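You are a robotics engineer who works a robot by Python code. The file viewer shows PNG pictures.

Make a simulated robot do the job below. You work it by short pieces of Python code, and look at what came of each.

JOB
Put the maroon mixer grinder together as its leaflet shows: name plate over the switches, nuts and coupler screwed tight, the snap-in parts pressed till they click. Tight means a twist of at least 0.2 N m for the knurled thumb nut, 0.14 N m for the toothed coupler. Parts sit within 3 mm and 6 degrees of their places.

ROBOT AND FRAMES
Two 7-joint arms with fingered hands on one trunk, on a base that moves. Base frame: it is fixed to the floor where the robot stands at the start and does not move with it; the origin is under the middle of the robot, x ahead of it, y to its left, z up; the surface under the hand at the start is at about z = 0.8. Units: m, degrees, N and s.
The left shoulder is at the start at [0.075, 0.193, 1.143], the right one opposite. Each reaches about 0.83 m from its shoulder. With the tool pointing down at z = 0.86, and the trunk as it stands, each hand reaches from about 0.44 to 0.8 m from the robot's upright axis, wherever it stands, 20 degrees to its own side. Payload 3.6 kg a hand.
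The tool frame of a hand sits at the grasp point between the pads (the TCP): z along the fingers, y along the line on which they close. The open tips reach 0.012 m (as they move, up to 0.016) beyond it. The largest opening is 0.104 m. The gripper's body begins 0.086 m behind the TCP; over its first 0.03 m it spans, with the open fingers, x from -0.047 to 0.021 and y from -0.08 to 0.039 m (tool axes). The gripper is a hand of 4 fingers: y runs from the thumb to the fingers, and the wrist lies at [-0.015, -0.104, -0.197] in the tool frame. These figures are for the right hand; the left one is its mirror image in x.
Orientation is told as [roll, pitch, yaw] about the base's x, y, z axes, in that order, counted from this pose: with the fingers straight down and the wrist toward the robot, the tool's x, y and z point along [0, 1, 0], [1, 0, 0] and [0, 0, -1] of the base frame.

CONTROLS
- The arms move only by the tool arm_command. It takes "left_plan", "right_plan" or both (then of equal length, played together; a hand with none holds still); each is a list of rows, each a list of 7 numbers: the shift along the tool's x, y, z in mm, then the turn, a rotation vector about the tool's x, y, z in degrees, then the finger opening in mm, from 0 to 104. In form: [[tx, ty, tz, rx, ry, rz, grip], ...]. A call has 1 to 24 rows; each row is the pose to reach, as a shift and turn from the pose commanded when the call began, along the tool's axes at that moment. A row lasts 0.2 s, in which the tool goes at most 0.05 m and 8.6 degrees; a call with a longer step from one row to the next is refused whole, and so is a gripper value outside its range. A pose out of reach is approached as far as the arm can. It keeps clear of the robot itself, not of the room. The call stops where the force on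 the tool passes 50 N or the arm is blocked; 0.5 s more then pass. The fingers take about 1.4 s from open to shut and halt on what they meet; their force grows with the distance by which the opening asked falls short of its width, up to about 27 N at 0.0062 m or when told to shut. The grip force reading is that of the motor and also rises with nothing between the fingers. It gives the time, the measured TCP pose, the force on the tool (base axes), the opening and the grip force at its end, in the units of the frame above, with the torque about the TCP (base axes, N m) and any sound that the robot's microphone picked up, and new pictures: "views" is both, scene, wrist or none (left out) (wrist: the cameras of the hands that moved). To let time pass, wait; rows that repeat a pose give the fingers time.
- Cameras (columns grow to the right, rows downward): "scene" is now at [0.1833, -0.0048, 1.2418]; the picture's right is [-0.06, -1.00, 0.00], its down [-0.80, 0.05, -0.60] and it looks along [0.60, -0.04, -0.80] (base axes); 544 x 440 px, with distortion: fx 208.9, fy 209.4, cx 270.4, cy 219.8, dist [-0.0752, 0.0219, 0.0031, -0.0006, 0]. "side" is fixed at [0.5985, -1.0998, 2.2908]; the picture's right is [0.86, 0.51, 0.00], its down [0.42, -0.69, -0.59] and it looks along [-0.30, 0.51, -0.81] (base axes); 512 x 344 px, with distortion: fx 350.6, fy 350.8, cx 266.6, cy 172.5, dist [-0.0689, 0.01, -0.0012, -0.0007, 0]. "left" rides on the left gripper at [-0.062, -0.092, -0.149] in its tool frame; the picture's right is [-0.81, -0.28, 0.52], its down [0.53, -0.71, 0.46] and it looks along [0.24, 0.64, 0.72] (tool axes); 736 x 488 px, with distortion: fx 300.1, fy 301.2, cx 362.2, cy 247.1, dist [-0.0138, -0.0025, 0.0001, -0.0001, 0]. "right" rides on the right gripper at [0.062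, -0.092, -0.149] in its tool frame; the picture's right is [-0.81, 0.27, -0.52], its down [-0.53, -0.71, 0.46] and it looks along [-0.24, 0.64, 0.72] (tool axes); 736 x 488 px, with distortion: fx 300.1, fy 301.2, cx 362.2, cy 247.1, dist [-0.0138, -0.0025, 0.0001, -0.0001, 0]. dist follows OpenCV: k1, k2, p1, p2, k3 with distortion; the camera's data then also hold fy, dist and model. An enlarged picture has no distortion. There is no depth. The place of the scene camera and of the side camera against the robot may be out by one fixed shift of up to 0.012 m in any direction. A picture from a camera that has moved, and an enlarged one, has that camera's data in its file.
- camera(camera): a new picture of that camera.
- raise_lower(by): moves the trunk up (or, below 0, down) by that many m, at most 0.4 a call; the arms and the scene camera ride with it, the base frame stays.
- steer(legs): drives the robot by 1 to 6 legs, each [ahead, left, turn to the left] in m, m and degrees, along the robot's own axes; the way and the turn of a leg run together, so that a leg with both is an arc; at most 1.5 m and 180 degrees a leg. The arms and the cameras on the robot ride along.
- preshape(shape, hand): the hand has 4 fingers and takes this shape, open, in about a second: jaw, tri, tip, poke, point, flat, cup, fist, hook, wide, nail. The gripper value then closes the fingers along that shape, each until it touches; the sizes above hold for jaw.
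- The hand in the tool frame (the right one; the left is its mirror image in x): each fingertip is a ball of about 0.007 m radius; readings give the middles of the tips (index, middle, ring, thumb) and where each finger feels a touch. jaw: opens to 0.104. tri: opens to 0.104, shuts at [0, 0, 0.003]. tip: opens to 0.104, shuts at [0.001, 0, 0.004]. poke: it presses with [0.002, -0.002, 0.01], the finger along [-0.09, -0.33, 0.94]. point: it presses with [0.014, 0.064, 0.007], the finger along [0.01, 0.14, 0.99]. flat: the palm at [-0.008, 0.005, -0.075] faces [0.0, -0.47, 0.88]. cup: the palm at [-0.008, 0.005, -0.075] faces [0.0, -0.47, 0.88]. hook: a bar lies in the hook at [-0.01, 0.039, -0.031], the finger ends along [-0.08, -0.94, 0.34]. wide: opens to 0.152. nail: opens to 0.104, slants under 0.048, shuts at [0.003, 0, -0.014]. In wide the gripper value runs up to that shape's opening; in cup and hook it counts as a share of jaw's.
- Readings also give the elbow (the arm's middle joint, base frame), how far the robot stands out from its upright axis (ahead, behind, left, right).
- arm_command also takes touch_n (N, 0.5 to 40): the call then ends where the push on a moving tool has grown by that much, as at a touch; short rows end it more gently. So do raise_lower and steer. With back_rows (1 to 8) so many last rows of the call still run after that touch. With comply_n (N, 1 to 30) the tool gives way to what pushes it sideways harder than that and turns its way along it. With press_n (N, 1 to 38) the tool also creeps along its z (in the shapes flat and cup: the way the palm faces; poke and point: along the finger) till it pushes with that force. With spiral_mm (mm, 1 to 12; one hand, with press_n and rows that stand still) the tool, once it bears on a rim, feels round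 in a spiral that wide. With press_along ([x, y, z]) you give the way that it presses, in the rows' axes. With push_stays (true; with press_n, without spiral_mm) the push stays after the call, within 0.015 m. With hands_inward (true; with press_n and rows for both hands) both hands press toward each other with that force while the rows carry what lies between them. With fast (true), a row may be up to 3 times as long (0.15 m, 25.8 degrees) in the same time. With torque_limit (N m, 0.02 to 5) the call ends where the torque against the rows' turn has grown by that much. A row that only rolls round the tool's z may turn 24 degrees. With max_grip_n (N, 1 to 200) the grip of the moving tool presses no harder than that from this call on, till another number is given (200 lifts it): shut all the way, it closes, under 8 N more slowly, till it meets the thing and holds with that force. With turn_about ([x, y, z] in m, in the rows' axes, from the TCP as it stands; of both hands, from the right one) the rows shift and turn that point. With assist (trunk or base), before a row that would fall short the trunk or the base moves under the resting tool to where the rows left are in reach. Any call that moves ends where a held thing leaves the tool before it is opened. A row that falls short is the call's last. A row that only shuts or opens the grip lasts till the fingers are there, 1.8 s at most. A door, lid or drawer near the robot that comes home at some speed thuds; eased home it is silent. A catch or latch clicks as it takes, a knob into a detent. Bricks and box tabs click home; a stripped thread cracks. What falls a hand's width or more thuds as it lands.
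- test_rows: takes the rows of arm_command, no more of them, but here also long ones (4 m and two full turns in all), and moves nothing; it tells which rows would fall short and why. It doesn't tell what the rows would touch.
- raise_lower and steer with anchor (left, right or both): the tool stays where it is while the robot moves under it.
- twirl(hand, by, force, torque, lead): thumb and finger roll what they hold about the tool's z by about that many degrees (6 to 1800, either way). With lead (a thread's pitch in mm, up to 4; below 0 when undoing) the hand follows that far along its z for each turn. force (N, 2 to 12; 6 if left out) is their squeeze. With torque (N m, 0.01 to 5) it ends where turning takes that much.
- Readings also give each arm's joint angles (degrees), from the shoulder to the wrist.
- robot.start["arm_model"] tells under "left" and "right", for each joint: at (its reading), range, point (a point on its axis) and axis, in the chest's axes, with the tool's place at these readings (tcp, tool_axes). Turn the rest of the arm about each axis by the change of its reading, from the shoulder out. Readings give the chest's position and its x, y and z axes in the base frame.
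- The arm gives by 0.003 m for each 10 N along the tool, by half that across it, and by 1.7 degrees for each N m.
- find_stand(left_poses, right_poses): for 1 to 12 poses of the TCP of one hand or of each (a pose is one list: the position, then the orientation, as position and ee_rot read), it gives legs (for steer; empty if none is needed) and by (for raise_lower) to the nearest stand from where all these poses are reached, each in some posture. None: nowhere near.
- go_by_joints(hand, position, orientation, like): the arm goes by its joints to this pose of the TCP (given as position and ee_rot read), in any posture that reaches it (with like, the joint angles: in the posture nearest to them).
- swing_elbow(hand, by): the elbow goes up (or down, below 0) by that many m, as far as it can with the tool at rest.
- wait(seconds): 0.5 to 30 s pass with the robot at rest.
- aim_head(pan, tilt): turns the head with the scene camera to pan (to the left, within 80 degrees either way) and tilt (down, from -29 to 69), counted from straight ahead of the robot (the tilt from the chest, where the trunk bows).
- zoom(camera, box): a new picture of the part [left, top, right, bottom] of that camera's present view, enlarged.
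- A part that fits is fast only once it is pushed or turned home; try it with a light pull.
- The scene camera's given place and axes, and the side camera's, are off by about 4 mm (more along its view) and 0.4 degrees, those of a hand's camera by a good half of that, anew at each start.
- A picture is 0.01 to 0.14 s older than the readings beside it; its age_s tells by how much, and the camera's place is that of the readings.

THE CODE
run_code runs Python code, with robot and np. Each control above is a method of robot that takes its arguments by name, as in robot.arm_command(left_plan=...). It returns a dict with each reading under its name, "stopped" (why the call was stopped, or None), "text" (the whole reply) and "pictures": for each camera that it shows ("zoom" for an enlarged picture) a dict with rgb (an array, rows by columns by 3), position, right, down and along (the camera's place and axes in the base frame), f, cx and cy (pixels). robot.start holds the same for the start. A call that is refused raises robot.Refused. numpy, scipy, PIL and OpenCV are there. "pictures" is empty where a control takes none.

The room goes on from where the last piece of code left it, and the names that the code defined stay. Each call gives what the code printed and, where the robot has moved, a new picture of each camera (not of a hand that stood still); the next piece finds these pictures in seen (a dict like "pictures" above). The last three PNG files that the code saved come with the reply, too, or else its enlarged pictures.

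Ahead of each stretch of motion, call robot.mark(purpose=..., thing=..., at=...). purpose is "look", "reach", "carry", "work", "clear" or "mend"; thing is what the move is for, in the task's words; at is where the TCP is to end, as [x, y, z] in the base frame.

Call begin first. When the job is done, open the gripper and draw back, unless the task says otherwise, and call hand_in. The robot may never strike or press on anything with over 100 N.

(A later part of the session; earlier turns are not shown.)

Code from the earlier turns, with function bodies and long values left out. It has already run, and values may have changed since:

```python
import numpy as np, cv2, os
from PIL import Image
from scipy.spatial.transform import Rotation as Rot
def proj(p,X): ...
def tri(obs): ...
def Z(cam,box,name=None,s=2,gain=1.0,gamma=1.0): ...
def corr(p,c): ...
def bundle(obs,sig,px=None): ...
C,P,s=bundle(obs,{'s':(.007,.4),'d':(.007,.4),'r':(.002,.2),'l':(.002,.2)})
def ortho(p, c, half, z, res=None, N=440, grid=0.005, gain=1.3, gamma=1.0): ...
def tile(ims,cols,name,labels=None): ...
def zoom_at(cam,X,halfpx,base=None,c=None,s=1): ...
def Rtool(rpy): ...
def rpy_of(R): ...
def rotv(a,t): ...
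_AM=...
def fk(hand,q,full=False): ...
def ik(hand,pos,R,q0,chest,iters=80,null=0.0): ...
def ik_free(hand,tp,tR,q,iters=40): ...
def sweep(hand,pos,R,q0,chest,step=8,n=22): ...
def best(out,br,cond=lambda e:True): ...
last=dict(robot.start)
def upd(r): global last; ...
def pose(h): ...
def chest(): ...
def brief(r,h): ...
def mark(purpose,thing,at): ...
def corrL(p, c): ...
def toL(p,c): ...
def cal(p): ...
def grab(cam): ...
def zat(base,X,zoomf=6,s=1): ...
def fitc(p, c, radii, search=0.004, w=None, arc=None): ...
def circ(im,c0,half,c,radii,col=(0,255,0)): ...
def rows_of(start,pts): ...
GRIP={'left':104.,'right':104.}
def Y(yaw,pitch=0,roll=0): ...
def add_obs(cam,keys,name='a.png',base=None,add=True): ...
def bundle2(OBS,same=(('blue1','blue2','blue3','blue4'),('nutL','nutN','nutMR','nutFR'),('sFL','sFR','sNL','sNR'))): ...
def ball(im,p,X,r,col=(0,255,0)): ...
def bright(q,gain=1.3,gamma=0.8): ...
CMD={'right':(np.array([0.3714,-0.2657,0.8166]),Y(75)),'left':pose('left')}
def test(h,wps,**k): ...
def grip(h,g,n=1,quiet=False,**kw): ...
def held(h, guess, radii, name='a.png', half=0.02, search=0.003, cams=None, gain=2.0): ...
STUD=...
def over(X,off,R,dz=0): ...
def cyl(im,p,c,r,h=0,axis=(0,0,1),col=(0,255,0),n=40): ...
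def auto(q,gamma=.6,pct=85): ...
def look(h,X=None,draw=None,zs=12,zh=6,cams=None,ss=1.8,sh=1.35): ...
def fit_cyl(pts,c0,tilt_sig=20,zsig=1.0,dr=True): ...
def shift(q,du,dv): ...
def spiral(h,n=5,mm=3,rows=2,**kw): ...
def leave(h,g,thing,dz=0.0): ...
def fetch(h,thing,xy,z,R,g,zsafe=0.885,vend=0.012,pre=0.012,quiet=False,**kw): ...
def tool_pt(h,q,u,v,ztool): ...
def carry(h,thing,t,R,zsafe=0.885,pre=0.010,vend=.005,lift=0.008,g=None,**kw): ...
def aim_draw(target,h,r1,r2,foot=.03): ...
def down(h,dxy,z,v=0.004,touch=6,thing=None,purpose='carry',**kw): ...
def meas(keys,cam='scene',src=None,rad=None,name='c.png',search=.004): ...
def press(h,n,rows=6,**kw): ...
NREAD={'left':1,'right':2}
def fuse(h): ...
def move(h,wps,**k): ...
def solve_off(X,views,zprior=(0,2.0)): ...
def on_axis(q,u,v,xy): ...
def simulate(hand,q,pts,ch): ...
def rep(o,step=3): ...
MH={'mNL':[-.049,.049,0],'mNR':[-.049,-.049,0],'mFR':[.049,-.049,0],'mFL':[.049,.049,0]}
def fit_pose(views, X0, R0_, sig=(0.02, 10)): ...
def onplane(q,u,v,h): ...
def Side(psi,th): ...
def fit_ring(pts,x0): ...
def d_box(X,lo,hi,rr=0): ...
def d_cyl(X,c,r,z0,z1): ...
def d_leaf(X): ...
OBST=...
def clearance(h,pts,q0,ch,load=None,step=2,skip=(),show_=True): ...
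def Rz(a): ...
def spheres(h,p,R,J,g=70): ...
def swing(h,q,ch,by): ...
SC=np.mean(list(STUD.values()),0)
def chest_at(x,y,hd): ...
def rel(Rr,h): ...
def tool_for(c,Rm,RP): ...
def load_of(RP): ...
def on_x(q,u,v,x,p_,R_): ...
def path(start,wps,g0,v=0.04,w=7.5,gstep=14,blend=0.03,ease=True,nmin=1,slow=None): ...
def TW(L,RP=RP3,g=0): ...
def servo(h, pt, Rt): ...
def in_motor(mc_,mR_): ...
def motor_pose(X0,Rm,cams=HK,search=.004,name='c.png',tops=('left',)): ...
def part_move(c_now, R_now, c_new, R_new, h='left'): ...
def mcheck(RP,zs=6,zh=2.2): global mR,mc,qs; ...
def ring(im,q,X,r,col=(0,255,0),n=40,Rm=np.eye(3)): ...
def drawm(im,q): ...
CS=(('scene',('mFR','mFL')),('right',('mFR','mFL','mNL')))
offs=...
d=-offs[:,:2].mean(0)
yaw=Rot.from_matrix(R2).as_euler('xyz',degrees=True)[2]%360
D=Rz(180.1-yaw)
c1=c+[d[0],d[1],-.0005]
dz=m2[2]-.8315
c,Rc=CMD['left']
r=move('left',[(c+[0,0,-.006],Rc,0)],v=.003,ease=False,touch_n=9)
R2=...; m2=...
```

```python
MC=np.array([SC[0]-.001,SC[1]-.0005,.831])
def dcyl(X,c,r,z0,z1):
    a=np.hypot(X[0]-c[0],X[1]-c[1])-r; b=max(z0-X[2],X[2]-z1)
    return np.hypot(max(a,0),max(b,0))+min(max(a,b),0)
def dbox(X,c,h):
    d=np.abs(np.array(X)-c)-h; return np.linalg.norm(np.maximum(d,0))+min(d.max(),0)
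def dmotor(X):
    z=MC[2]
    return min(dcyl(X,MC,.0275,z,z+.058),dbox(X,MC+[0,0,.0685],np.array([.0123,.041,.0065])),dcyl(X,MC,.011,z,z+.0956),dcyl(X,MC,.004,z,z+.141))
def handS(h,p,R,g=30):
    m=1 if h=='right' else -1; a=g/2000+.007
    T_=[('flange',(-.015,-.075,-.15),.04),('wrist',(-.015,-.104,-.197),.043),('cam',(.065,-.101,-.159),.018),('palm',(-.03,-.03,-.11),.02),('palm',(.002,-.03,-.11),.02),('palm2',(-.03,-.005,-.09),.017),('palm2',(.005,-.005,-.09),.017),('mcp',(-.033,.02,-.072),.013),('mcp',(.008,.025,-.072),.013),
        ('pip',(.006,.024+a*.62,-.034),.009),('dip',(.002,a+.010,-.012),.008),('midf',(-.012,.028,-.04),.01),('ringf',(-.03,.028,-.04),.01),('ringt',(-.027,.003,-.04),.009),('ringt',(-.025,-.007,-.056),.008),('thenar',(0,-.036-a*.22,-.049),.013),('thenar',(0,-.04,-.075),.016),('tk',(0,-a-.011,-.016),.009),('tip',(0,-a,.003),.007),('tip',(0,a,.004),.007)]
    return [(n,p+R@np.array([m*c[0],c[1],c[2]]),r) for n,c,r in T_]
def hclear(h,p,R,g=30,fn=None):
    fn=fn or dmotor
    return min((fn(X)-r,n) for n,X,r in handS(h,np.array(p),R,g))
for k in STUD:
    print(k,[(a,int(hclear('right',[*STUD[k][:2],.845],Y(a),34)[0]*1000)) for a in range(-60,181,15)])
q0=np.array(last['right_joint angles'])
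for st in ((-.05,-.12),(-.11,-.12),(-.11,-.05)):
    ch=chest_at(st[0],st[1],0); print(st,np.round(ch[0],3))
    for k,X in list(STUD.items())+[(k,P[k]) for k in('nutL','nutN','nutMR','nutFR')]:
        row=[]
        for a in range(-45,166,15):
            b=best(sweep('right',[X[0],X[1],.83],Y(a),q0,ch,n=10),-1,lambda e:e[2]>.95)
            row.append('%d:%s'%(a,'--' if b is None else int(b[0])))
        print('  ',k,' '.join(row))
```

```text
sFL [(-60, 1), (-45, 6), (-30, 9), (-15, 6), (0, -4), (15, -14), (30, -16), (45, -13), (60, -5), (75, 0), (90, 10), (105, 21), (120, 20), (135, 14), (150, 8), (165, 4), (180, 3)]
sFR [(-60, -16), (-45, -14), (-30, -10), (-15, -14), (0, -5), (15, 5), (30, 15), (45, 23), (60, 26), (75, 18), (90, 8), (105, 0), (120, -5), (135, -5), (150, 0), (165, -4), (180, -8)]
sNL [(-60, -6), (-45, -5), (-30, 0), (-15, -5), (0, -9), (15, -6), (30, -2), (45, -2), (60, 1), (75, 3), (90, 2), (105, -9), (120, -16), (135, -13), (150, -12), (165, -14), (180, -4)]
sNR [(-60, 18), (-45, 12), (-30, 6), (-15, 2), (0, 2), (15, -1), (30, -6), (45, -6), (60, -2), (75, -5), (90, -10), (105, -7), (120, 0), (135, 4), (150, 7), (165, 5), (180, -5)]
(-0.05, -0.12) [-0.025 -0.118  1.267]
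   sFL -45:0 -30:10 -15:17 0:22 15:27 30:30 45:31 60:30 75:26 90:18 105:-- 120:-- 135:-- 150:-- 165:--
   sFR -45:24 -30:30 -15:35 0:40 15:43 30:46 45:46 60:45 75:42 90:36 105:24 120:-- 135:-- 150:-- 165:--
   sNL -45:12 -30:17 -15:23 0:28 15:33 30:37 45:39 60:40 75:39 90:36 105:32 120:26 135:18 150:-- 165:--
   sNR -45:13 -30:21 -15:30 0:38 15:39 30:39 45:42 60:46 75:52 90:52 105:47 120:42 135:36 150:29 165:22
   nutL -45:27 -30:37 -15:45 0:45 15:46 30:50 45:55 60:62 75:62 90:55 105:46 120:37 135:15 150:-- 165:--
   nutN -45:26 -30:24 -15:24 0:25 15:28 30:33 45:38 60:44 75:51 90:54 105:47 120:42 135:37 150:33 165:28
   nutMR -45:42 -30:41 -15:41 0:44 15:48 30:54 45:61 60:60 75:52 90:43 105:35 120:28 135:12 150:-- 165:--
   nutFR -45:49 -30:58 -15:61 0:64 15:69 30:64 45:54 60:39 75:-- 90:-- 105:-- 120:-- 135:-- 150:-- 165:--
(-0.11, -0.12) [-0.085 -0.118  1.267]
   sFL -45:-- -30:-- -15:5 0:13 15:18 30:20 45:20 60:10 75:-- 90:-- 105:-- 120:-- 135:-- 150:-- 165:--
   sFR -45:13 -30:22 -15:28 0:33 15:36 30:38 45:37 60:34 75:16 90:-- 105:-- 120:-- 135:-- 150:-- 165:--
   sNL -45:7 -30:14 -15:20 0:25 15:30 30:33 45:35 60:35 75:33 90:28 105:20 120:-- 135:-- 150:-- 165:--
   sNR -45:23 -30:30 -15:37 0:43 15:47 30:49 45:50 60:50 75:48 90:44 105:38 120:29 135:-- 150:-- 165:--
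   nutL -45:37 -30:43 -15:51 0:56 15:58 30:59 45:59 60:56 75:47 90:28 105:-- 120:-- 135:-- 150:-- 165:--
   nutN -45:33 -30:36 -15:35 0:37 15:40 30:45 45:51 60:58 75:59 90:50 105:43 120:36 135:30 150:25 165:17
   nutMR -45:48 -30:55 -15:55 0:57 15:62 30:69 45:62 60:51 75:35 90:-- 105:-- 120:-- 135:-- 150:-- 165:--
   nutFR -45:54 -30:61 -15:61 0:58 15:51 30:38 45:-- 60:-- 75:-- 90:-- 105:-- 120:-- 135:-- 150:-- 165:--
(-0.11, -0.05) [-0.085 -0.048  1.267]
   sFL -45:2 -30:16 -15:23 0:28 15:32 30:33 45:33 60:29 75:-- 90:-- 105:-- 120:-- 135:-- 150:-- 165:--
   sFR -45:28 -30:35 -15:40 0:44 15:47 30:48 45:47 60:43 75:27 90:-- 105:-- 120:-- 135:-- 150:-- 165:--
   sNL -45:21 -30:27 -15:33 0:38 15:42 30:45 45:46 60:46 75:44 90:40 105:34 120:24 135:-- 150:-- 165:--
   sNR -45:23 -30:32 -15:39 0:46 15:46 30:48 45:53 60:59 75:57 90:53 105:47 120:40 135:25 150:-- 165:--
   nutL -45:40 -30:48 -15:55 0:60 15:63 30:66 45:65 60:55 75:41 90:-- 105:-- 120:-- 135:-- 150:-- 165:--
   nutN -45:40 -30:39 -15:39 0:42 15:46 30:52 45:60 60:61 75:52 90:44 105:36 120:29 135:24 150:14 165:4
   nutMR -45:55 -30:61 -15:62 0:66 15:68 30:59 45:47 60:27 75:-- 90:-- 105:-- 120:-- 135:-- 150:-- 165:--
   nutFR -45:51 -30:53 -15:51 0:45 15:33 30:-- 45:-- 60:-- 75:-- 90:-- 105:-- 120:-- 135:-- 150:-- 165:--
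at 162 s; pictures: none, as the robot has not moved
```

```python
print(_AM['right']['rng'])
for k in STUD:
    print(k,[(a,)+tuple((lambda c:(int(c[0]*1000),c[1]))(hclear('right',[*STUD[k][:2],.846],Y(a),30))) for a in range(-135,181,15)])
for st in ((-.05,-.12),(0,-.09),(-.03,-.03),(-.08,0)):
    ch=chest_at(st[0],st[1],0); print(st,np.round(ch[0],3))
    for k,X in list(STUD.items())+[(k,P[k]) for k in('nutL','nutN','nutMR','nutFR')]:
        row=[]
        for a in range(-120,166,15):
            b=best(sweep('right',[X[0],X[1],.84],Y(a),q0,ch,n=10),-1,lambda e:e[2]>.95)
            row.append('%d:%s'%(a,'--' if b is None else int(b[0])))
        print('  ',k,' '.join(row))
```

```text
[[ -66.  170.]
 [ -23.  147.]
 [-147.  147.]
 [   2.  144.]
 [-164.  164.]
 [-115.  115.]
 [-172.  172.]]
sFL [(-135, -3, 'pip'), (-120, -3, 'ringf'), (-105, -4, 'ringf'), (-90, -8, 'ringf'), (-75, -5, 'ringf'), (-60, 1, 'ringf'), (-45, 6, 'ringt'), (-30, 9, 'ringt'), (-15, 5, 'thenar'), (0, -4, 'thenar'), (15, -14, 'thenar'), (30, -15, 'flange'), (45, -13, 'flange'), (60, -4, 'thenar'), (75, 1, 'thenar'), (90, 11, 'thenar'), (105, 21, 'thenar'), (120, 21, 'mcp'), (135, 14, 'mcp'), (150, 9, 'mcp'), (165, 5, 'mcp'), (180, 4, 'pip')]
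sFR [(-135, 0, 'mcp'), (-120, 1, 'mcp'), (-105, 4, 'ringt'), (-90, 3, 'palm'), (-75, -7, 'flange'), (-60, -15, 'flange'), (-45, -13, 'flange'), (-30, -10, 'thenar'), (-15, -14, 'thenar'), (0, -5, 'thenar'), (15, 5, 'thenar'), (30, 15, 'thenar'), (45, 23, 'thenar'), (60, 27, 'palm2'), (75, 18, 'pip'), (90, 9, 'pip'), (105, 0, 'pip'), (120, -4, 'pip'), (135, -3, 'pip'), (150, 1, 'pip'), (165, -4, 'ringf'), (180, -8, 'ringf')]
sNL [(-135, 24, 'thenar'), (-120, 26, 'palm2'), (-105, 17, 'pip'), (-90, 7, 'pip'), (-75, 0, 'pip'), (-60, -5, 'pip'), (-45, -4, 'pip'), (-30, 1, 'pip'), (-15, -5, 'ringf'), (0, -9, 'ringf'), (15, -6, 'ringf'), (30, -3, 'ringf'), (45, -1, 'mcp'), (60, 2, 'mcp'), (75, 3, 'ringt'), (90, 2, 'palm'), (105, -8, 'flange'), (120, -15, 'flange'), (135, -12, 'flange'), (150, -12, 'thenar'), (165, -15, 'thenar'), (180, -4, 'thenar')]
sNR [(-135, -13, 'flange'), (-120, -6, 'thenar'), (-105, 0, 'thenar'), (-90, 9, 'thenar'), (-75, 19, 'thenar'), (-60, 19, 'mcp'), (-45, 13, 'mcp'), (-30, 7, 'mcp'), (-15, 3, 'mcp'), (0, 3, 'mcp'), (15, 0, 'pip'), (30, -5, 'pip'), (45, -5, 'pip'), (60, -3, 'ringf'), (75, -5, 'ringf'), (90, -10, 'ringf'), (105, -7, 'ringf'), (120, 0, 'ringf'), (135, 4, 'ringt'), (150, 7, 'ringt'), (165, 5, 'thenar'), (180, -5, 'thenar')]
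(-0.05, -0.12) [-0.025 -0.118  1.267]
   sFL -120:-- -105:-- -90:-- -75:-- -60:-- -45:1 -30:11 -15:17 0:23 15:27 30:30 45:31 60:30 75:27 90:20 105:-- 120:-- 135:-- 150:-- 165:--
   sFR -120:-- -105:-- -90:-- -75:10 -60:18 -45:24 -30:30 -15:36 0:40 15:44 30:46 45:47 60:46 75:43 90:37 105:28 120:-- 135:-- 150:-- 165:--
   sNL -120:-- -105:-- -90:-6 -75:1 -60:7 -45:12 -30:17 -15:23 0:29 15:33 30:37 45:39 60:40 75:39 90:37 105:33 120:27 135:19 150:-- 165:--
   sNR -120:-4 -105:-4 -90:-2 -75:2 -60:6 -45:12 -30:20 -15:29 0:37 15:37 30:38 45:41 60:45 75:51 90:52 105:48 120:43 135:37 150:30 165:23
   nutL -120:3 -105:4 -90:7 -75:12 -60:18 -45:26 -30:36 -15:44 0:44 15:45 30:48 45:53 60:60 75:62 90:56 105:46 120:38 135:23 150:-- 165:--
   nutN -120:2 -105:5 -90:9 -75:15 -60:17 -45:25 -30:23 -15:22 0:24 15:27 30:31 45:37 60:43 75:49 90:53 105:47 120:42 135:37 150:33 165:27
   nutMR -120:11 -105:13 -90:16 -75:22 -60:31 -45:41 -30:39 -15:40 0:42 15:47 30:53 45:60 60:59 75:51 90:43 105:35 120:28 135:21 150:-- 165:0
   nutFR -120:21 -105:21 -90:26 -75:32 -60:40 -45:48 -30:57 -15:59 0:62 15:67 30:66 45:56 60:41 75:-- 90:-- 105:-- 120:-- 135:-- 150:-- 165:--
(0, -0.09) [ 0.025 -0.088  1.267]
   sFL -120:-- -105:-- -90:-- -75:2 -60:10 -45:16 -30:22 -15:27 0:32 15:36 30:39 45:41 60:41 75:40 90:36 105:30 120:22 135:-- 150:-- 165:--
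   sFR -120:6 -105:3 -90:4 -75:8 -60:13 -45:20 -30:28 -15:37 0:44 15:45 30:46 45:50 60:55 75:54 90:50 105:45 120:38 135:30 150:-- 165:--
   sNL -120:-6 -105:-6 -90:-5 -75:-2 -60:1 -45:5 -30:12 -15:21 0:31 15:37 30:36 45:37 60:40 75:45 90:46 105:43 120:38 135:33 150:27 165:21
   sNR -120:-10 -105:-6 -90:-2 -75:2 -60:7 -45:12 -30:19 -15:22 0:27 15:26 30:26 45:29 60:33 75:38 90:44 105:51 120:53 135:48 150:41 165:34
   nutL -120:0 -105:2 -90:6 -75:11 -60:16 -45:21 -30:31 -15:33 0:32 15:34 30:37 45:42 60:48 75:55 90:59 105:49 120:43 135:37 150:31 165:26
   nutN -120:5 -105:8 -90:12 -75:9 -60:19 -45:17 -30:16 -15:16 0:18 15:22 30:26 45:31 60:37 75:43 90:48 105:48 120:45 135:41 150:36 165:31
   nutMR -120:9 -105:13 -90:17 -75:22 -60:31 -45:32 -30:32 -15:33 0:36 15:40 30:46 45:53 60:60 75:50 90:45 105:38 120:32 135:29 150:21 165:13
   nutFR -120:16 -105:18 -90:22 -75:30 -60:39 -45:49 -30:49 -15:50 0:53 15:58 30:65 45:64 60:53 75:43 90:23 105:-- 120:-- 135:-- 150:-- 165:--
(-0.03, -0.03) [-0.005 -0.028  1.267]
   sFL -120:-- -105:-- -90:1 -75:13 -60:19 -45:24 -30:29 -15:36 0:41 15:44 30:47 45:48 60:47 75:45 90:40 105:33 120:18 135:-- 150:-- 165:--
   sFR -120:9 -105:7 -90:8 -75:12 -60:18 -45:26 -30:35 -15:42 0:48 15:48 30:51 45:56 60:60 75:57 90:52 105:46 120:33 135:-- 150:-- 165:--
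   sNL -120:-7 -105:-7 -90:-3 -75:1 -60:5 -45:10 -30:16 -15:26 0:34 15:34 30:35 45:37 60:41 75:47 90:53 105:49 120:44 135:39 150:33 165:27
   sNR -120:-6 -105:-3 -90:0 -75:4 -60:9 -45:15 -30:21 -15:29 0:27 15:27 30:29 45:33 60:38 75:44 90:50 105:57 120:50 135:43 150:37 165:33
   nutL -120:4 -105:6 -90:10 -75:14 -60:21 -45:30 -30:40 -15:38 0:39 15:42 30:46 45:52 60:59 75:59 90:52 105:42 120:35 135:29 150:23 165:14
   nutN -120:8 -105:11 -90:15 -75:19 -60:27 -45:25 -30:24 -15:26 0:29 15:33 30:39 45:45 60:51 75:53 90:47 105:42 120:37 135:33 150:27 165:20
   nutMR -120:18 -105:19 -90:24 -75:32 -60:42 -45:43 -30:43 -15:45 0:50 15:55 30:63 45:61 60:52 75:42 90:35 105:15 120:-- 135:-- 150:-- 165:--
   nutFR -120:27 -105:27 -90:32 -75:40 -60:49 -45:58 -30:63 -15:65 0:69 15:64 30:54 45:39 60:-- 75:-- 90:-- 105:-- 120:-- 135:-- 150:-- 165:--
(-0.08, 0) [-0.055  0.002  1.267]
   sFL -120:-- -105:-- -90:-- -75:5 -60:18 -45:25 -30:31 -15:37 0:41 15:44 30:46 45:46 60:44 75:40 90:30 105:-- 120:-- 135:-- 150:-- 165:--
   sFR -120:-- -105:-- -90:20 -75:22 -60:28 -45:35 -30:41 -15:49 0:55 15:58 30:59 45:58 60:55 75:50 90:33 105:-- 120:-- 135:-- 150:-- 165:--
   sNL -120:0 -105:0 -90:1 -75:5 -60:10 -45:16 -30:25 -15:35 0:41 15:41 30:43 45:46 60:51 75:55 90:52 105:47 120:41 135:34 150:26 165:13
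   sNR -120:-2 -105:0 -90:3 -75:7 -60:12 -45:20 -30:29 -15:37 0:35 15:36 30:39 45:43 60:49 75:56 90:60 105:51 120:44 135:36 150:31 165:25
   nutL -120:11 -105:12 -90:17 -75:23 -60:30 -45:39 -30:48 -15:51 0:52 15:55 30:61 45:68 60:62 75:52 90:37 105:-- 120:-- 135:-- 150:-- 165:--
   nutN -120:13 -105:14 -90:19 -75:26 -60:36 -45:36 -30:36 -15:37 0:41 15:46 30:52 45:60 60:56 75:48 90:41 105:34 120:30 135:22 150:15 165:6
   nutMR -120:24 -105:25 -90:32 -75:40 -60:49 -45:58 -30:58 -15:61 0:66 15:68 30:58 45:45 60:25 75:-- 90:-- 105:-- 120:-- 135:-- 150:-- 165:--
   nutFR -120:-- -105:-- -90:26 -75:44 -60:53 -45:57 -30:58 -15:55 0:48 15:35 30:-- 45:-- 60:-- 75:-- 90:-- 105:-- 120:-- 135:-- 150:-- 165:--
at 162 s; pictures: none, as the robot has not moved
```

```python
OBST['motor']=dmotor
c,Rc=pose('left')
w1=c-Rc[:,2]*.085; w2=np.array([.525,.02,1.005]); w3=np.array([.555,.085,1.01])
Wl=[(w1,Rc,102),(w2,Y(-82,0,0)@np.eye(3) if False else Rtool([-12,0,-82]),90),(w3,Y(-75),70)]
pts=path((c,Rc),Wl,102,v=.03,slow=[.6,1,1])
o=clearance('left',pts,np.array(last['left_joint angles']),chest(),step=1)
print(o[-1][3][3],o[-1][3][5])
```

```text
0 [ 0.441 -0.06   0.889] [ 45  27 -33  92  86 -94 -43] e0 m21 elb [0.29 0.2  1.02] motor/tip 5
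1 [ 0.449 -0.058  0.903] [ 46  27 -33  92  87 -95 -41] e0 m20 elb [0.29 0.19 1.02] motor/tip 3
2 [ 0.456 -0.057  0.917] [ 48  27 -32  92  88 -97 -40] e0 m18 elb [0.3  0.19 1.03] motor/tip 8
3 [ 0.463 -0.055  0.932] [ 50  27 -32  91  89 -98 -39] e0 m17 elb [0.31 0.19 1.03] motor/tip 22
4 [ 0.471 -0.052  0.945] [ 52  27 -31  91  90 -99 -38] e0 m16 elb [0.32 0.19 1.04] motor/tip 37
5 [ 0.48  -0.044  0.958] [  54   27  -31   91   90 -100  -37] e0 m15 elb [0.32 0.2  1.05] motor/tip 36
6 [ 0.493 -0.027  0.973] [  55   30  -29   93   89 -100  -37] e0 m15 elb [0.32 0.21 1.06] motor/tip 37
7 [ 0.506 -0.008  0.986] [  56   32  -28   95   88 -100  -37] e0 m15 elb [0.32 0.22 1.07] motor/tip 50
8 [0.519 0.012 0.998] [ 57  35 -26  97  87 -99 -37] e0 m16 elb [0.32 0.23 1.07] motor/tip 70
9 [0.531 0.034 1.005] [ 57  37 -24  98  85 -98 -39] e0 m17 elb [0.32 0.25 1.08] wall/elbow 61
10 [0.543 0.058 1.008] [ 55  40 -22 100  84 -95 -41] e0 m20 elb [0.31 0.26 1.08] wall/elbow 47
11 [0.551 0.076 1.009] [ 54  43 -20 100  83 -93 -43] e0 m22 elb [0.3  0.27 1.09] wall/elbow 38
12 [0.555 0.085 1.01 ] [ 53  43 -19 101  82 -92 -43] e0 m23 elb [0.29 0.27 1.09] wall/elbow 33
  min: wall/elbow@12 33, back/wrist@5 247, leaf/tip@12 122, housing/fore@0 64, jar/fore@0 50, table/ringf@0 97, motor/tip@1 3, trunk/@0 167 | margin 15 err 0.1
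[0.2928 0.2747 1.0878] [0.5424 0.1898 1.2072]
at 162 s; pictures: none, as the robot has not moved
```

```python
mark('clear','motor',w3)
r=grip('left',102,quiet=True); brief(r,'left')
CMD['left']=pose('left'); NREAD['left']=1
c,Rc=CMD['left']
Wl=[(c-Rc[:,2]*.085,Rc,102),(w2,Rtool([-12,0,-82]),80),(w3,Y(-75),55)]
r=move('left',Wl,v=.035,slow=[.6,1,1])
print(r['left_elbow'])
```

```text
t=164.2 stop=None pos=[0.437, -0.0606, 0.8814] rot=[-27.9, -5.3, -87.9] F=[0.0, -0.2, 0.3] T=[0.01, -0.01, -0.02] w=0.0975 g=0.0
   q=[43.8, 27.0, -33.5, 91.7, 85.8, -93.3, -43.0] elbow=[0.2819, 0.1958, 1.0149]
   > left joints allow a turn about the tool's z of: [130.0, -200.0]
t=166.9 stop=None pos=[0.554, 0.0815, 1.0092] rot=[0.2, 0.4, -75.4] F=[-0.4, 0.1, 0.2] T=[0.01, 0.02, 0.0] w=0.0592 g=0.1
   q=[53.5, 43.2, -19.6, 101.0, 81.9, -92.3, -43.3] elbow=[0.2939, 0.2719, 1.089]
   > left joints allow a turn about the tool's z of: [150.0, -100.0]
   meas-cmd [-1.  -3.5 -0.8]
[0.2939, 0.2719, 1.089]
at 167 s; pictures: scene, left, side
```

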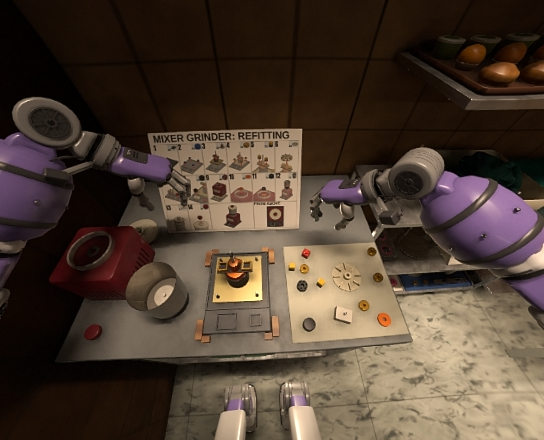

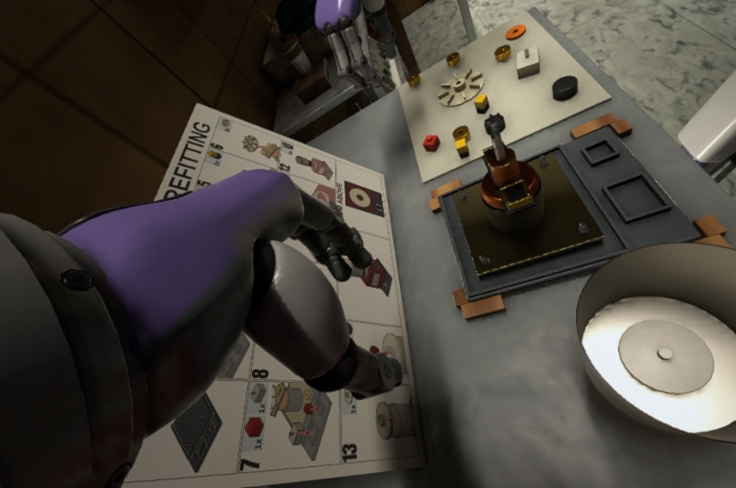

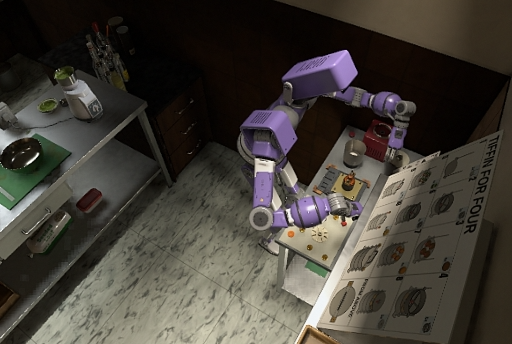

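```python
B={c:grab(c) for c in('scene','left','right')}
def orthos(X,half,cams=('scene','left','right'),N=420,grid=.005,gain=1.6,zoom=None):
    out=[]
    for c in cams:
        b=grab(c); d=np.linalg.norm(np.array(X)-b['position']); z=min(10,max(1,0.42*b['rgb'].shape[0]/(b['f']*half*1.3/d)))
        q=zat(b,X,z)
        if q is None: continue
        q=cal(q); out.append(ortho(q,X,half,X[2],N=N,grid=grid,gain=gain))
    return out
a=orthos([SC[0],SC[1],.906],.05,N=500)
Image.fromarray(np.hstack(a)).save('a.png')
a=orthos([.339,-.04,.8215],.03,N=420)
b=orthos([.34,-.11,.8215],.03,N=420)
Image.fromarray(np.vstack([np.hstack(a),np.hstack(b)])).save('b.png')
ims=[];V=[]
for c in B:
    g=np.array([MC[0],MC[1],.972]); q=cal(zat(B[c],g)); X=fitc(q,g,[.0029],.004); V.append((q,*proj(q,X)[0])); ims.append(circ(ortho(q,g,.012,g[2],N=200,grid=0,gain=1.5),g,.012,X,[.0029]))
print('shaft top',tri(V))
for k in STUD:
    V=[]
    for c in B:
        if (c,k) in(('right','sFL'),): continue
        g=STUD[k]; q=cal(zat(B[c],g)); X=fitc(q,g,[.002],.002); V.append((q,*proj(q,X)[0])); ims.append(circ(ortho(q,g,.008,g[2],N=200,grid=0,gain=1.5),g,.008,X,[.002])); print(k,c,np.round((X-g)*1000,1))
tile(ims,7,'c.png')
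```

```text
Traceback (most recent call last):
  File "code117", line 17, in <module>
    g=np.array([MC[0],MC[1],.972]); q=cal(zat(B[c],g)); X=fitc(q,g,[.0029],.004); V.append((q,*proj(q,X)[0])); ims.append(circ(ortho(q,g,.012,g[2],N=200,grid=0,gain=1.5),g,.012,X,[.0029]))
                                      ~~~^^^^^^^^^^^^^
  File "code15", line 12, in cal
    def cal(p): return corrL(p,CAL[p['cam']])
                                   ~^^^^^^^
TypeError: 'NoneType' object is not subscriptable
at 167 s; pictures: a.png, b.png
```

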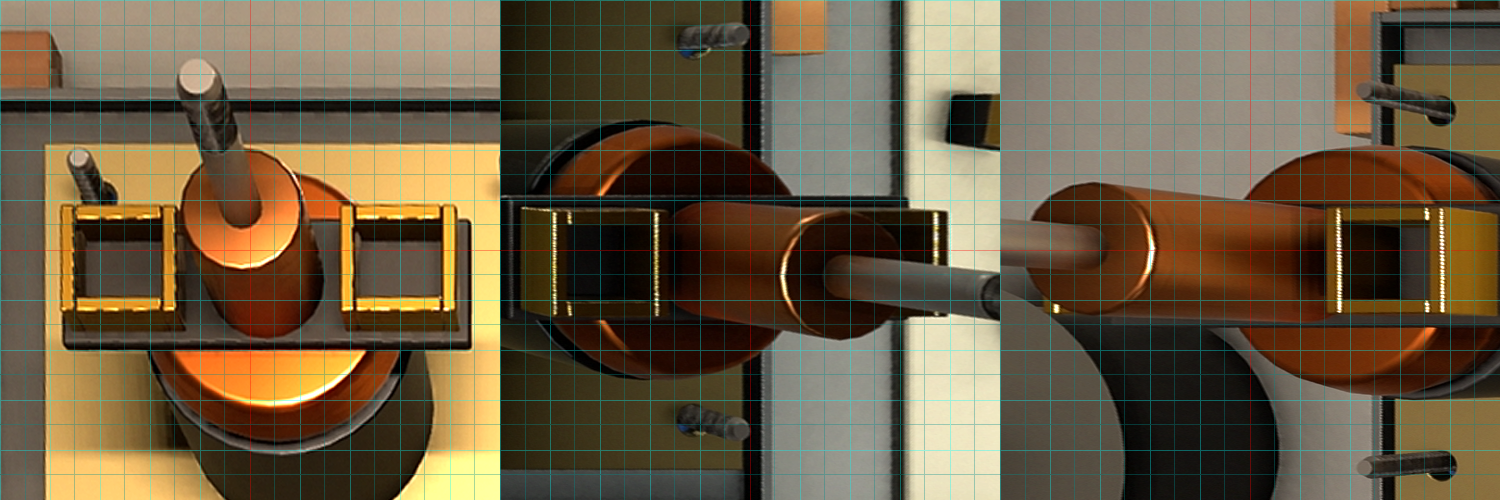

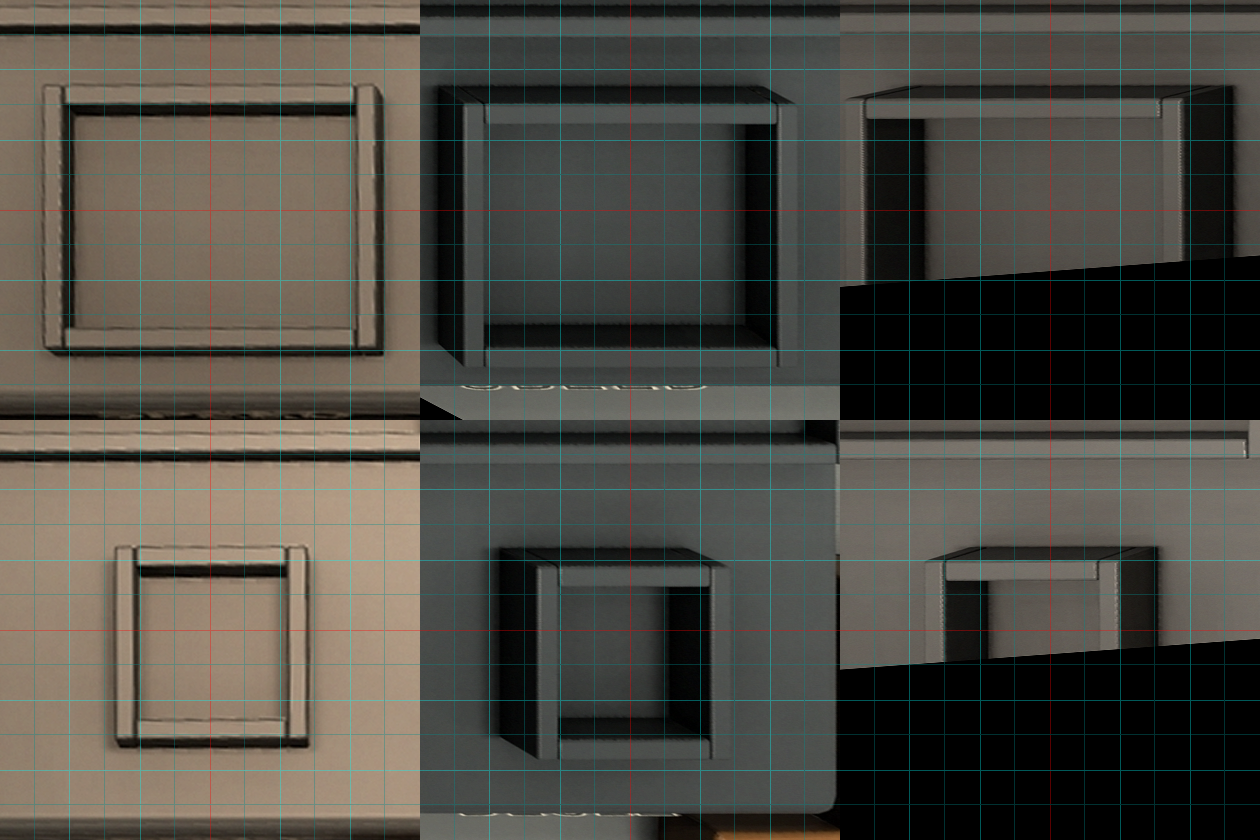

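```python
ims=[];V=[]; OFF={c:[] for c in B}
for k in STUD:
    for c in B:
        g=STUD[k]; q=cal(zat(B[c],g)); X=fitc(q,g,[.002],.0025); ims.append(circ(ortho(q,g,.008,g[2],N=200,grid=0,gain=1.5),g,.008,X,[.002])); OFF[c].append(X-g); print(k,c,np.round((X-g)*1000,1))
for c in ('scene','left'):
    g=np.array([MC[0],MC[1],.972]); q=cal(zat(B[c],g)); X=fitc(q,g,[.0029],.004); V.append((q,*proj(q,X)[0])); ims.append(circ(ortho(q,g,.012,g[2],N=200,grid=0,gain=1.5),g,.012,X,[.0029])); print(c,X)
print('shaft top',tri(V))
tile(ims,6,'c.png')
def otri(X0,half,N,uv):
    V=[]
    for c,(u,v) in uv.items():
        res=2*half/N; X=np.array([X0[0]+half-v*res,X0[1]+half-u*res,X0[2]]); q=cal(B[c]); V.append((q,*proj(q,X)[0]))
    return tri(V)
print('speed',otri([.339,-.04,.8215],.03,420,dict(scene=(211,216.5),left=(210.5,235),right=(174.5,230))))
print('red',otri([.34,-.11,.8215],.03,420,dict(scene=(211.5,222.5),left=(213.5,242.5),right=(181.5,237))))
print('sockL',otri([SC[0],SC[1],.906],.05,500,dict(scene=(118.5,258),left=(107,263))))
print('sockR',otri([SC[0],SC[1],.906],.05,500,dict(scene=(398,258),left=(389,264),right=(385,260))))
```

```text
sFL scene [-0.2 -0.5  0. ]
sFL left [-1.9  0.5  0. ]
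sFL right [-0.8 -2.6  0. ]
sFR scene [-0.5 -0.5  0. ]
sFR left [-2.1  0.4  0. ]
sFR right [-0.8  2.1  0. ]
sNL scene [ 0.  -0.7  0. ]
sNL left [-1.6  0.4  0. ]
sNL right [-0.8 -1.   0. ]
sNR scene [-0.1 -0.6  0. ]
sNR left [-1.6  0.3  0. ]
sNR right [-0.9  1.9  0. ]
scene [ 0.4421 -0.0663  0.972 ]
left [ 0.4452 -0.061   0.972 ]
shaft top (array([ 0.4446, -0.0656,  0.9679]), array([0.1, 0.1]))
speed (array([ 0.3371, -0.0393,  0.8247]), array([1.4, 1.1, 0.7]))
red (array([ 0.3371, -0.1092,  0.8246]), array([1.3, 1.1, 0.6]))
sockL (array([ 0.442 , -0.0375,  0.9048]), array([1., 1.]))
sockR (array([ 0.4417, -0.0931,  0.9065]), array([1.1, 1.1, 0.7]))
at 167 s; pictures: c.png
```

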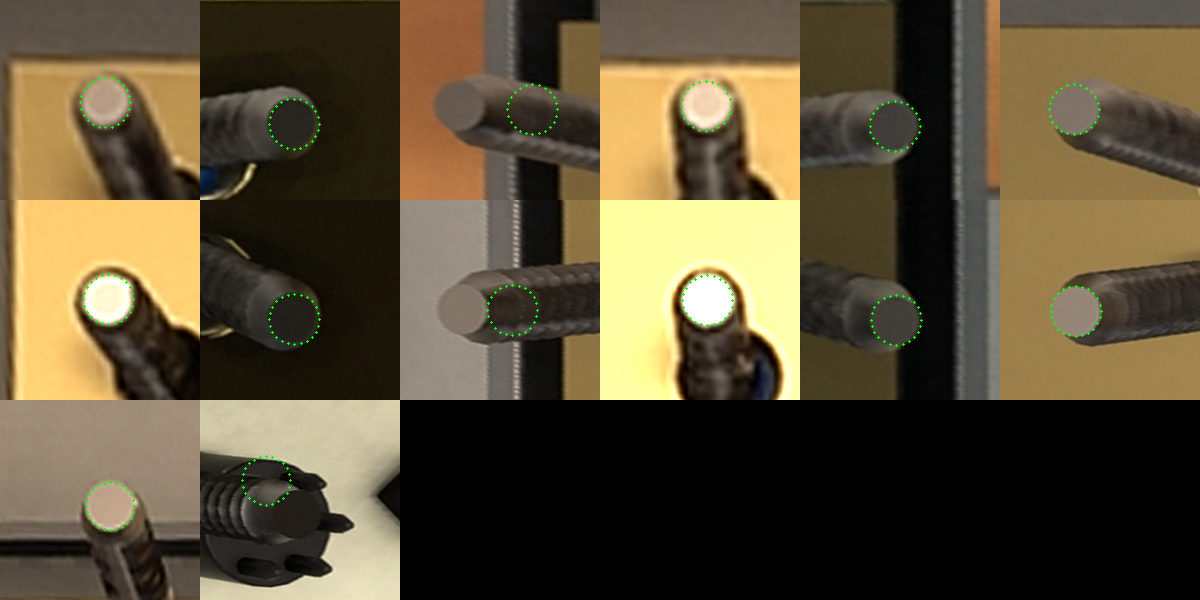

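```python
SOCK={'speed':np.array([.338,-.0395,.8235]),'red':np.array([.338,-.1095,.8235]),'bL':np.array([.4425,-.0375,.906]),'bR':np.array([.4425,-.0935,.906])}
MC=np.array([.4425,-.0655,.831])
mark('reach','knurled thumb nut',[.436,-.285,.949])
r=upd(robot.steer(legs=[[-.093,.010,0]])); print(r['text'][:900])
r=upd(robot.preshape(shape='tip',hand='right')); brief(r,'right'); print(r['right_fingertips'])
for h in('left','right'): CMD[h]=pose(h); NREAD[h]=1
GRIP['right']=r['right_width']*1000; print(GRIP)
```

```text
time_s: 168.3
left_position: [0.4623, 0.0911, 1.0101]
left_ee_rot: [0.4, 0.4, -75.5]
left_wrist_force: [0.0, 0.1, -0.2]
left_ft_torque: [0.0, 0.02, 0.01]
left_width: 0.054
left_grip_force: 0.1
left_shape: tri
left_fingertips: [[-0.0085, 0.0341, 0.0042], [0.0077, 0.0344, 0.0042], [0.0251, -0.0073, -0.0555], [0.0009, -0.0354, 0.0027]]
left_joint angles: [53.5, 43.2, -19.6, 101.1, 81.9, -92.2, -43.4]
left_elbow: [0.2021, 0.2826, 1.087]
right_position: [0.439, -0.2861, 0.9494]
right_ee_rot: [-0.2, 0.0, 50.2]
right_wrist_force: [-0.2, -1.0, -0.3]
right_ft_torque: [-0.01, -0.04, 0.0]
right_width: 0.0389
right_grip_force: 0.0
right_shape: tri
right_fingertips: [[0.0077, 0.0268, 0.0044], [-0.0093, 0.0267, 0.0045], [-0.0249, -0.0068, -0.0561], [-0.0004, -0.0286, 0.0028]]
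right_joint angles: [43.6, 52.2, -31.6, 117.1, 64.7, -67.8, -8.8]
right_elbow: [0.1552, -0.5474, 1.0897]
trunk travel left (dow
t=169.2 stop=None pos=[0.4395, -0.2861, 0.949] rot=[-0.2, 0.0, 50.2] F=[0.5, -0.4, 0.7] T=[0.0, -0.01, -0.01] w=0.0903 g=0.1
   q=[43.6, 52.2, -31.6, 117.1, 64.7, -67.8, -8.8] elbow=[0.1552, -0.5474, 1.0897]
[[0.0009, 0.0587, 0.0013], [-0.0092, -0.0041, -0.0437], [-0.0249, -0.0068, -0.0561], [0.0006, -0.0575, 0.0011]]
{'left': 55.0, 'right': 90.30000000000001}
at 170 s; pictures: scene, right, left, side
```

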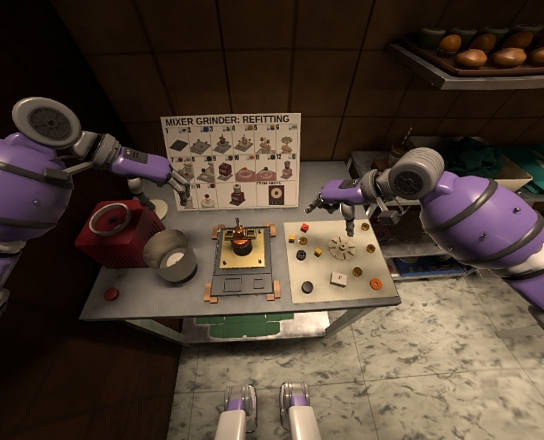

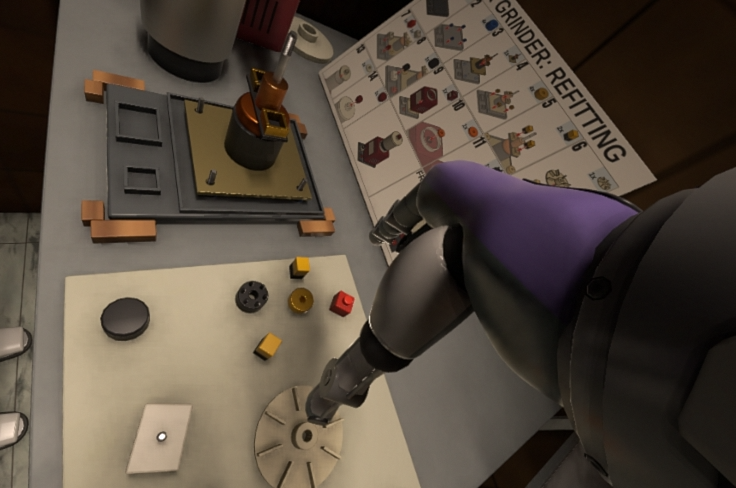

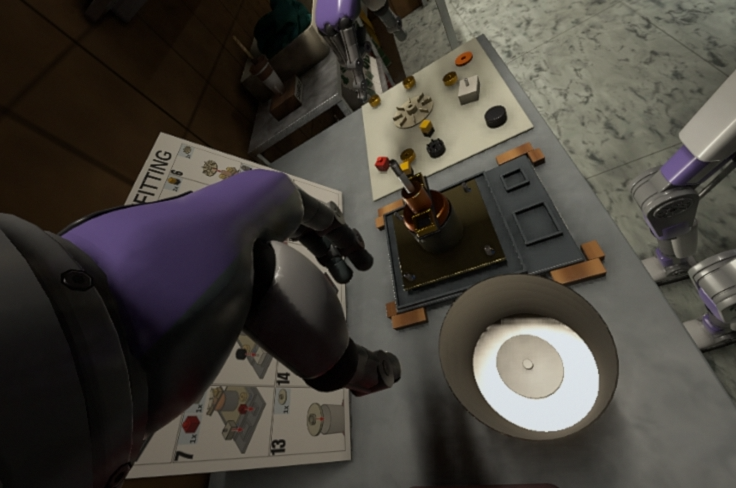

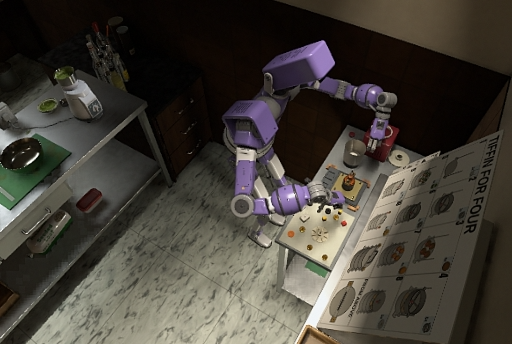

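```python
GRIP['right']=104
print(r['text'][900:])
B={c:grab(c) for c in('scene','left','right')}
ims=[]
for k in list(STUD)+['nutL','nutN','nutMR','nutFR']:
    g=np.array(STUD[k] if k in STUD else P[k]); rr=[.002] if k in STUD else [.0122,.0033]
    s=k; V=[]
    for c in B:
        q=zat(B[c],g)
        if q is None: continue
        q=cal(q); X=fitc(q,g,rr,.003); hf=.008 if k in STUD else .02
        ims.append(circ(ortho(q,g,hf,g[2],N=200,grid=0,gain=1.5),g,hf,X,rr)); s+=f' {c}{np.round((X-g)[:2]*1000,1)}'
    print(s)
tile(ims,8,'c.png')
p,R=pose('right')
def drawh(im,q):
    for n,X,r_ in handS('right',p,R,104):
        if n in('flange','wrist','cam'): continue
        u,v=proj(q,X)[0]; cv2.circle(im,(int(u),int(v)),int(r_*q['f']/np.linalg.norm(X-q['position'])),(0,255,0),1)
qs=look('right',p+[0,0,.05],drawh,zs=5,zh=4,cams=('scene','left'))
```

```text
up): [-0.486, 0.05]
robot x, y, heading: [0.0048, -0.1145, -0.1]
stands out: [0.511, 0.26, 0.476, 0.509]
chest position: [0.0262, -0.1169, 1.2686]
chest axes: [[0.9517, -0.0001, -0.3069], [0.0001, 1.0, 0.0], [0.3069, 0.0, 0.9517]]
head pan, tilt: [-3.4, 53.0]
sFL scene[-0.5 -2. ] left[-1.2  1.6] right[ 2.2 -3.5]
sFR scene[-0.5 -0.3] left[-1.2  1.4] right[1.1 1.9]
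sNL scene[ 0.1 -0.4] left[-0.7  1.2] right[1.  2.6]
sNR scene[-0.1 -0.2] left[-0.7  1.3] right[0.8 1.6]
nutL scene[-0.3  0.2] left[-0.4  2.4] right[1.1 0.3]
nutN scene[ 0.3 -0.3] left[0.2 1.8]
nutMR scene[-0.4  0. ] left[0.  2.3]
nutFR scene[-0.4  0.2] left[-0.1  2.1]
at 170 s; pictures: c.png, a.png, b.png
```

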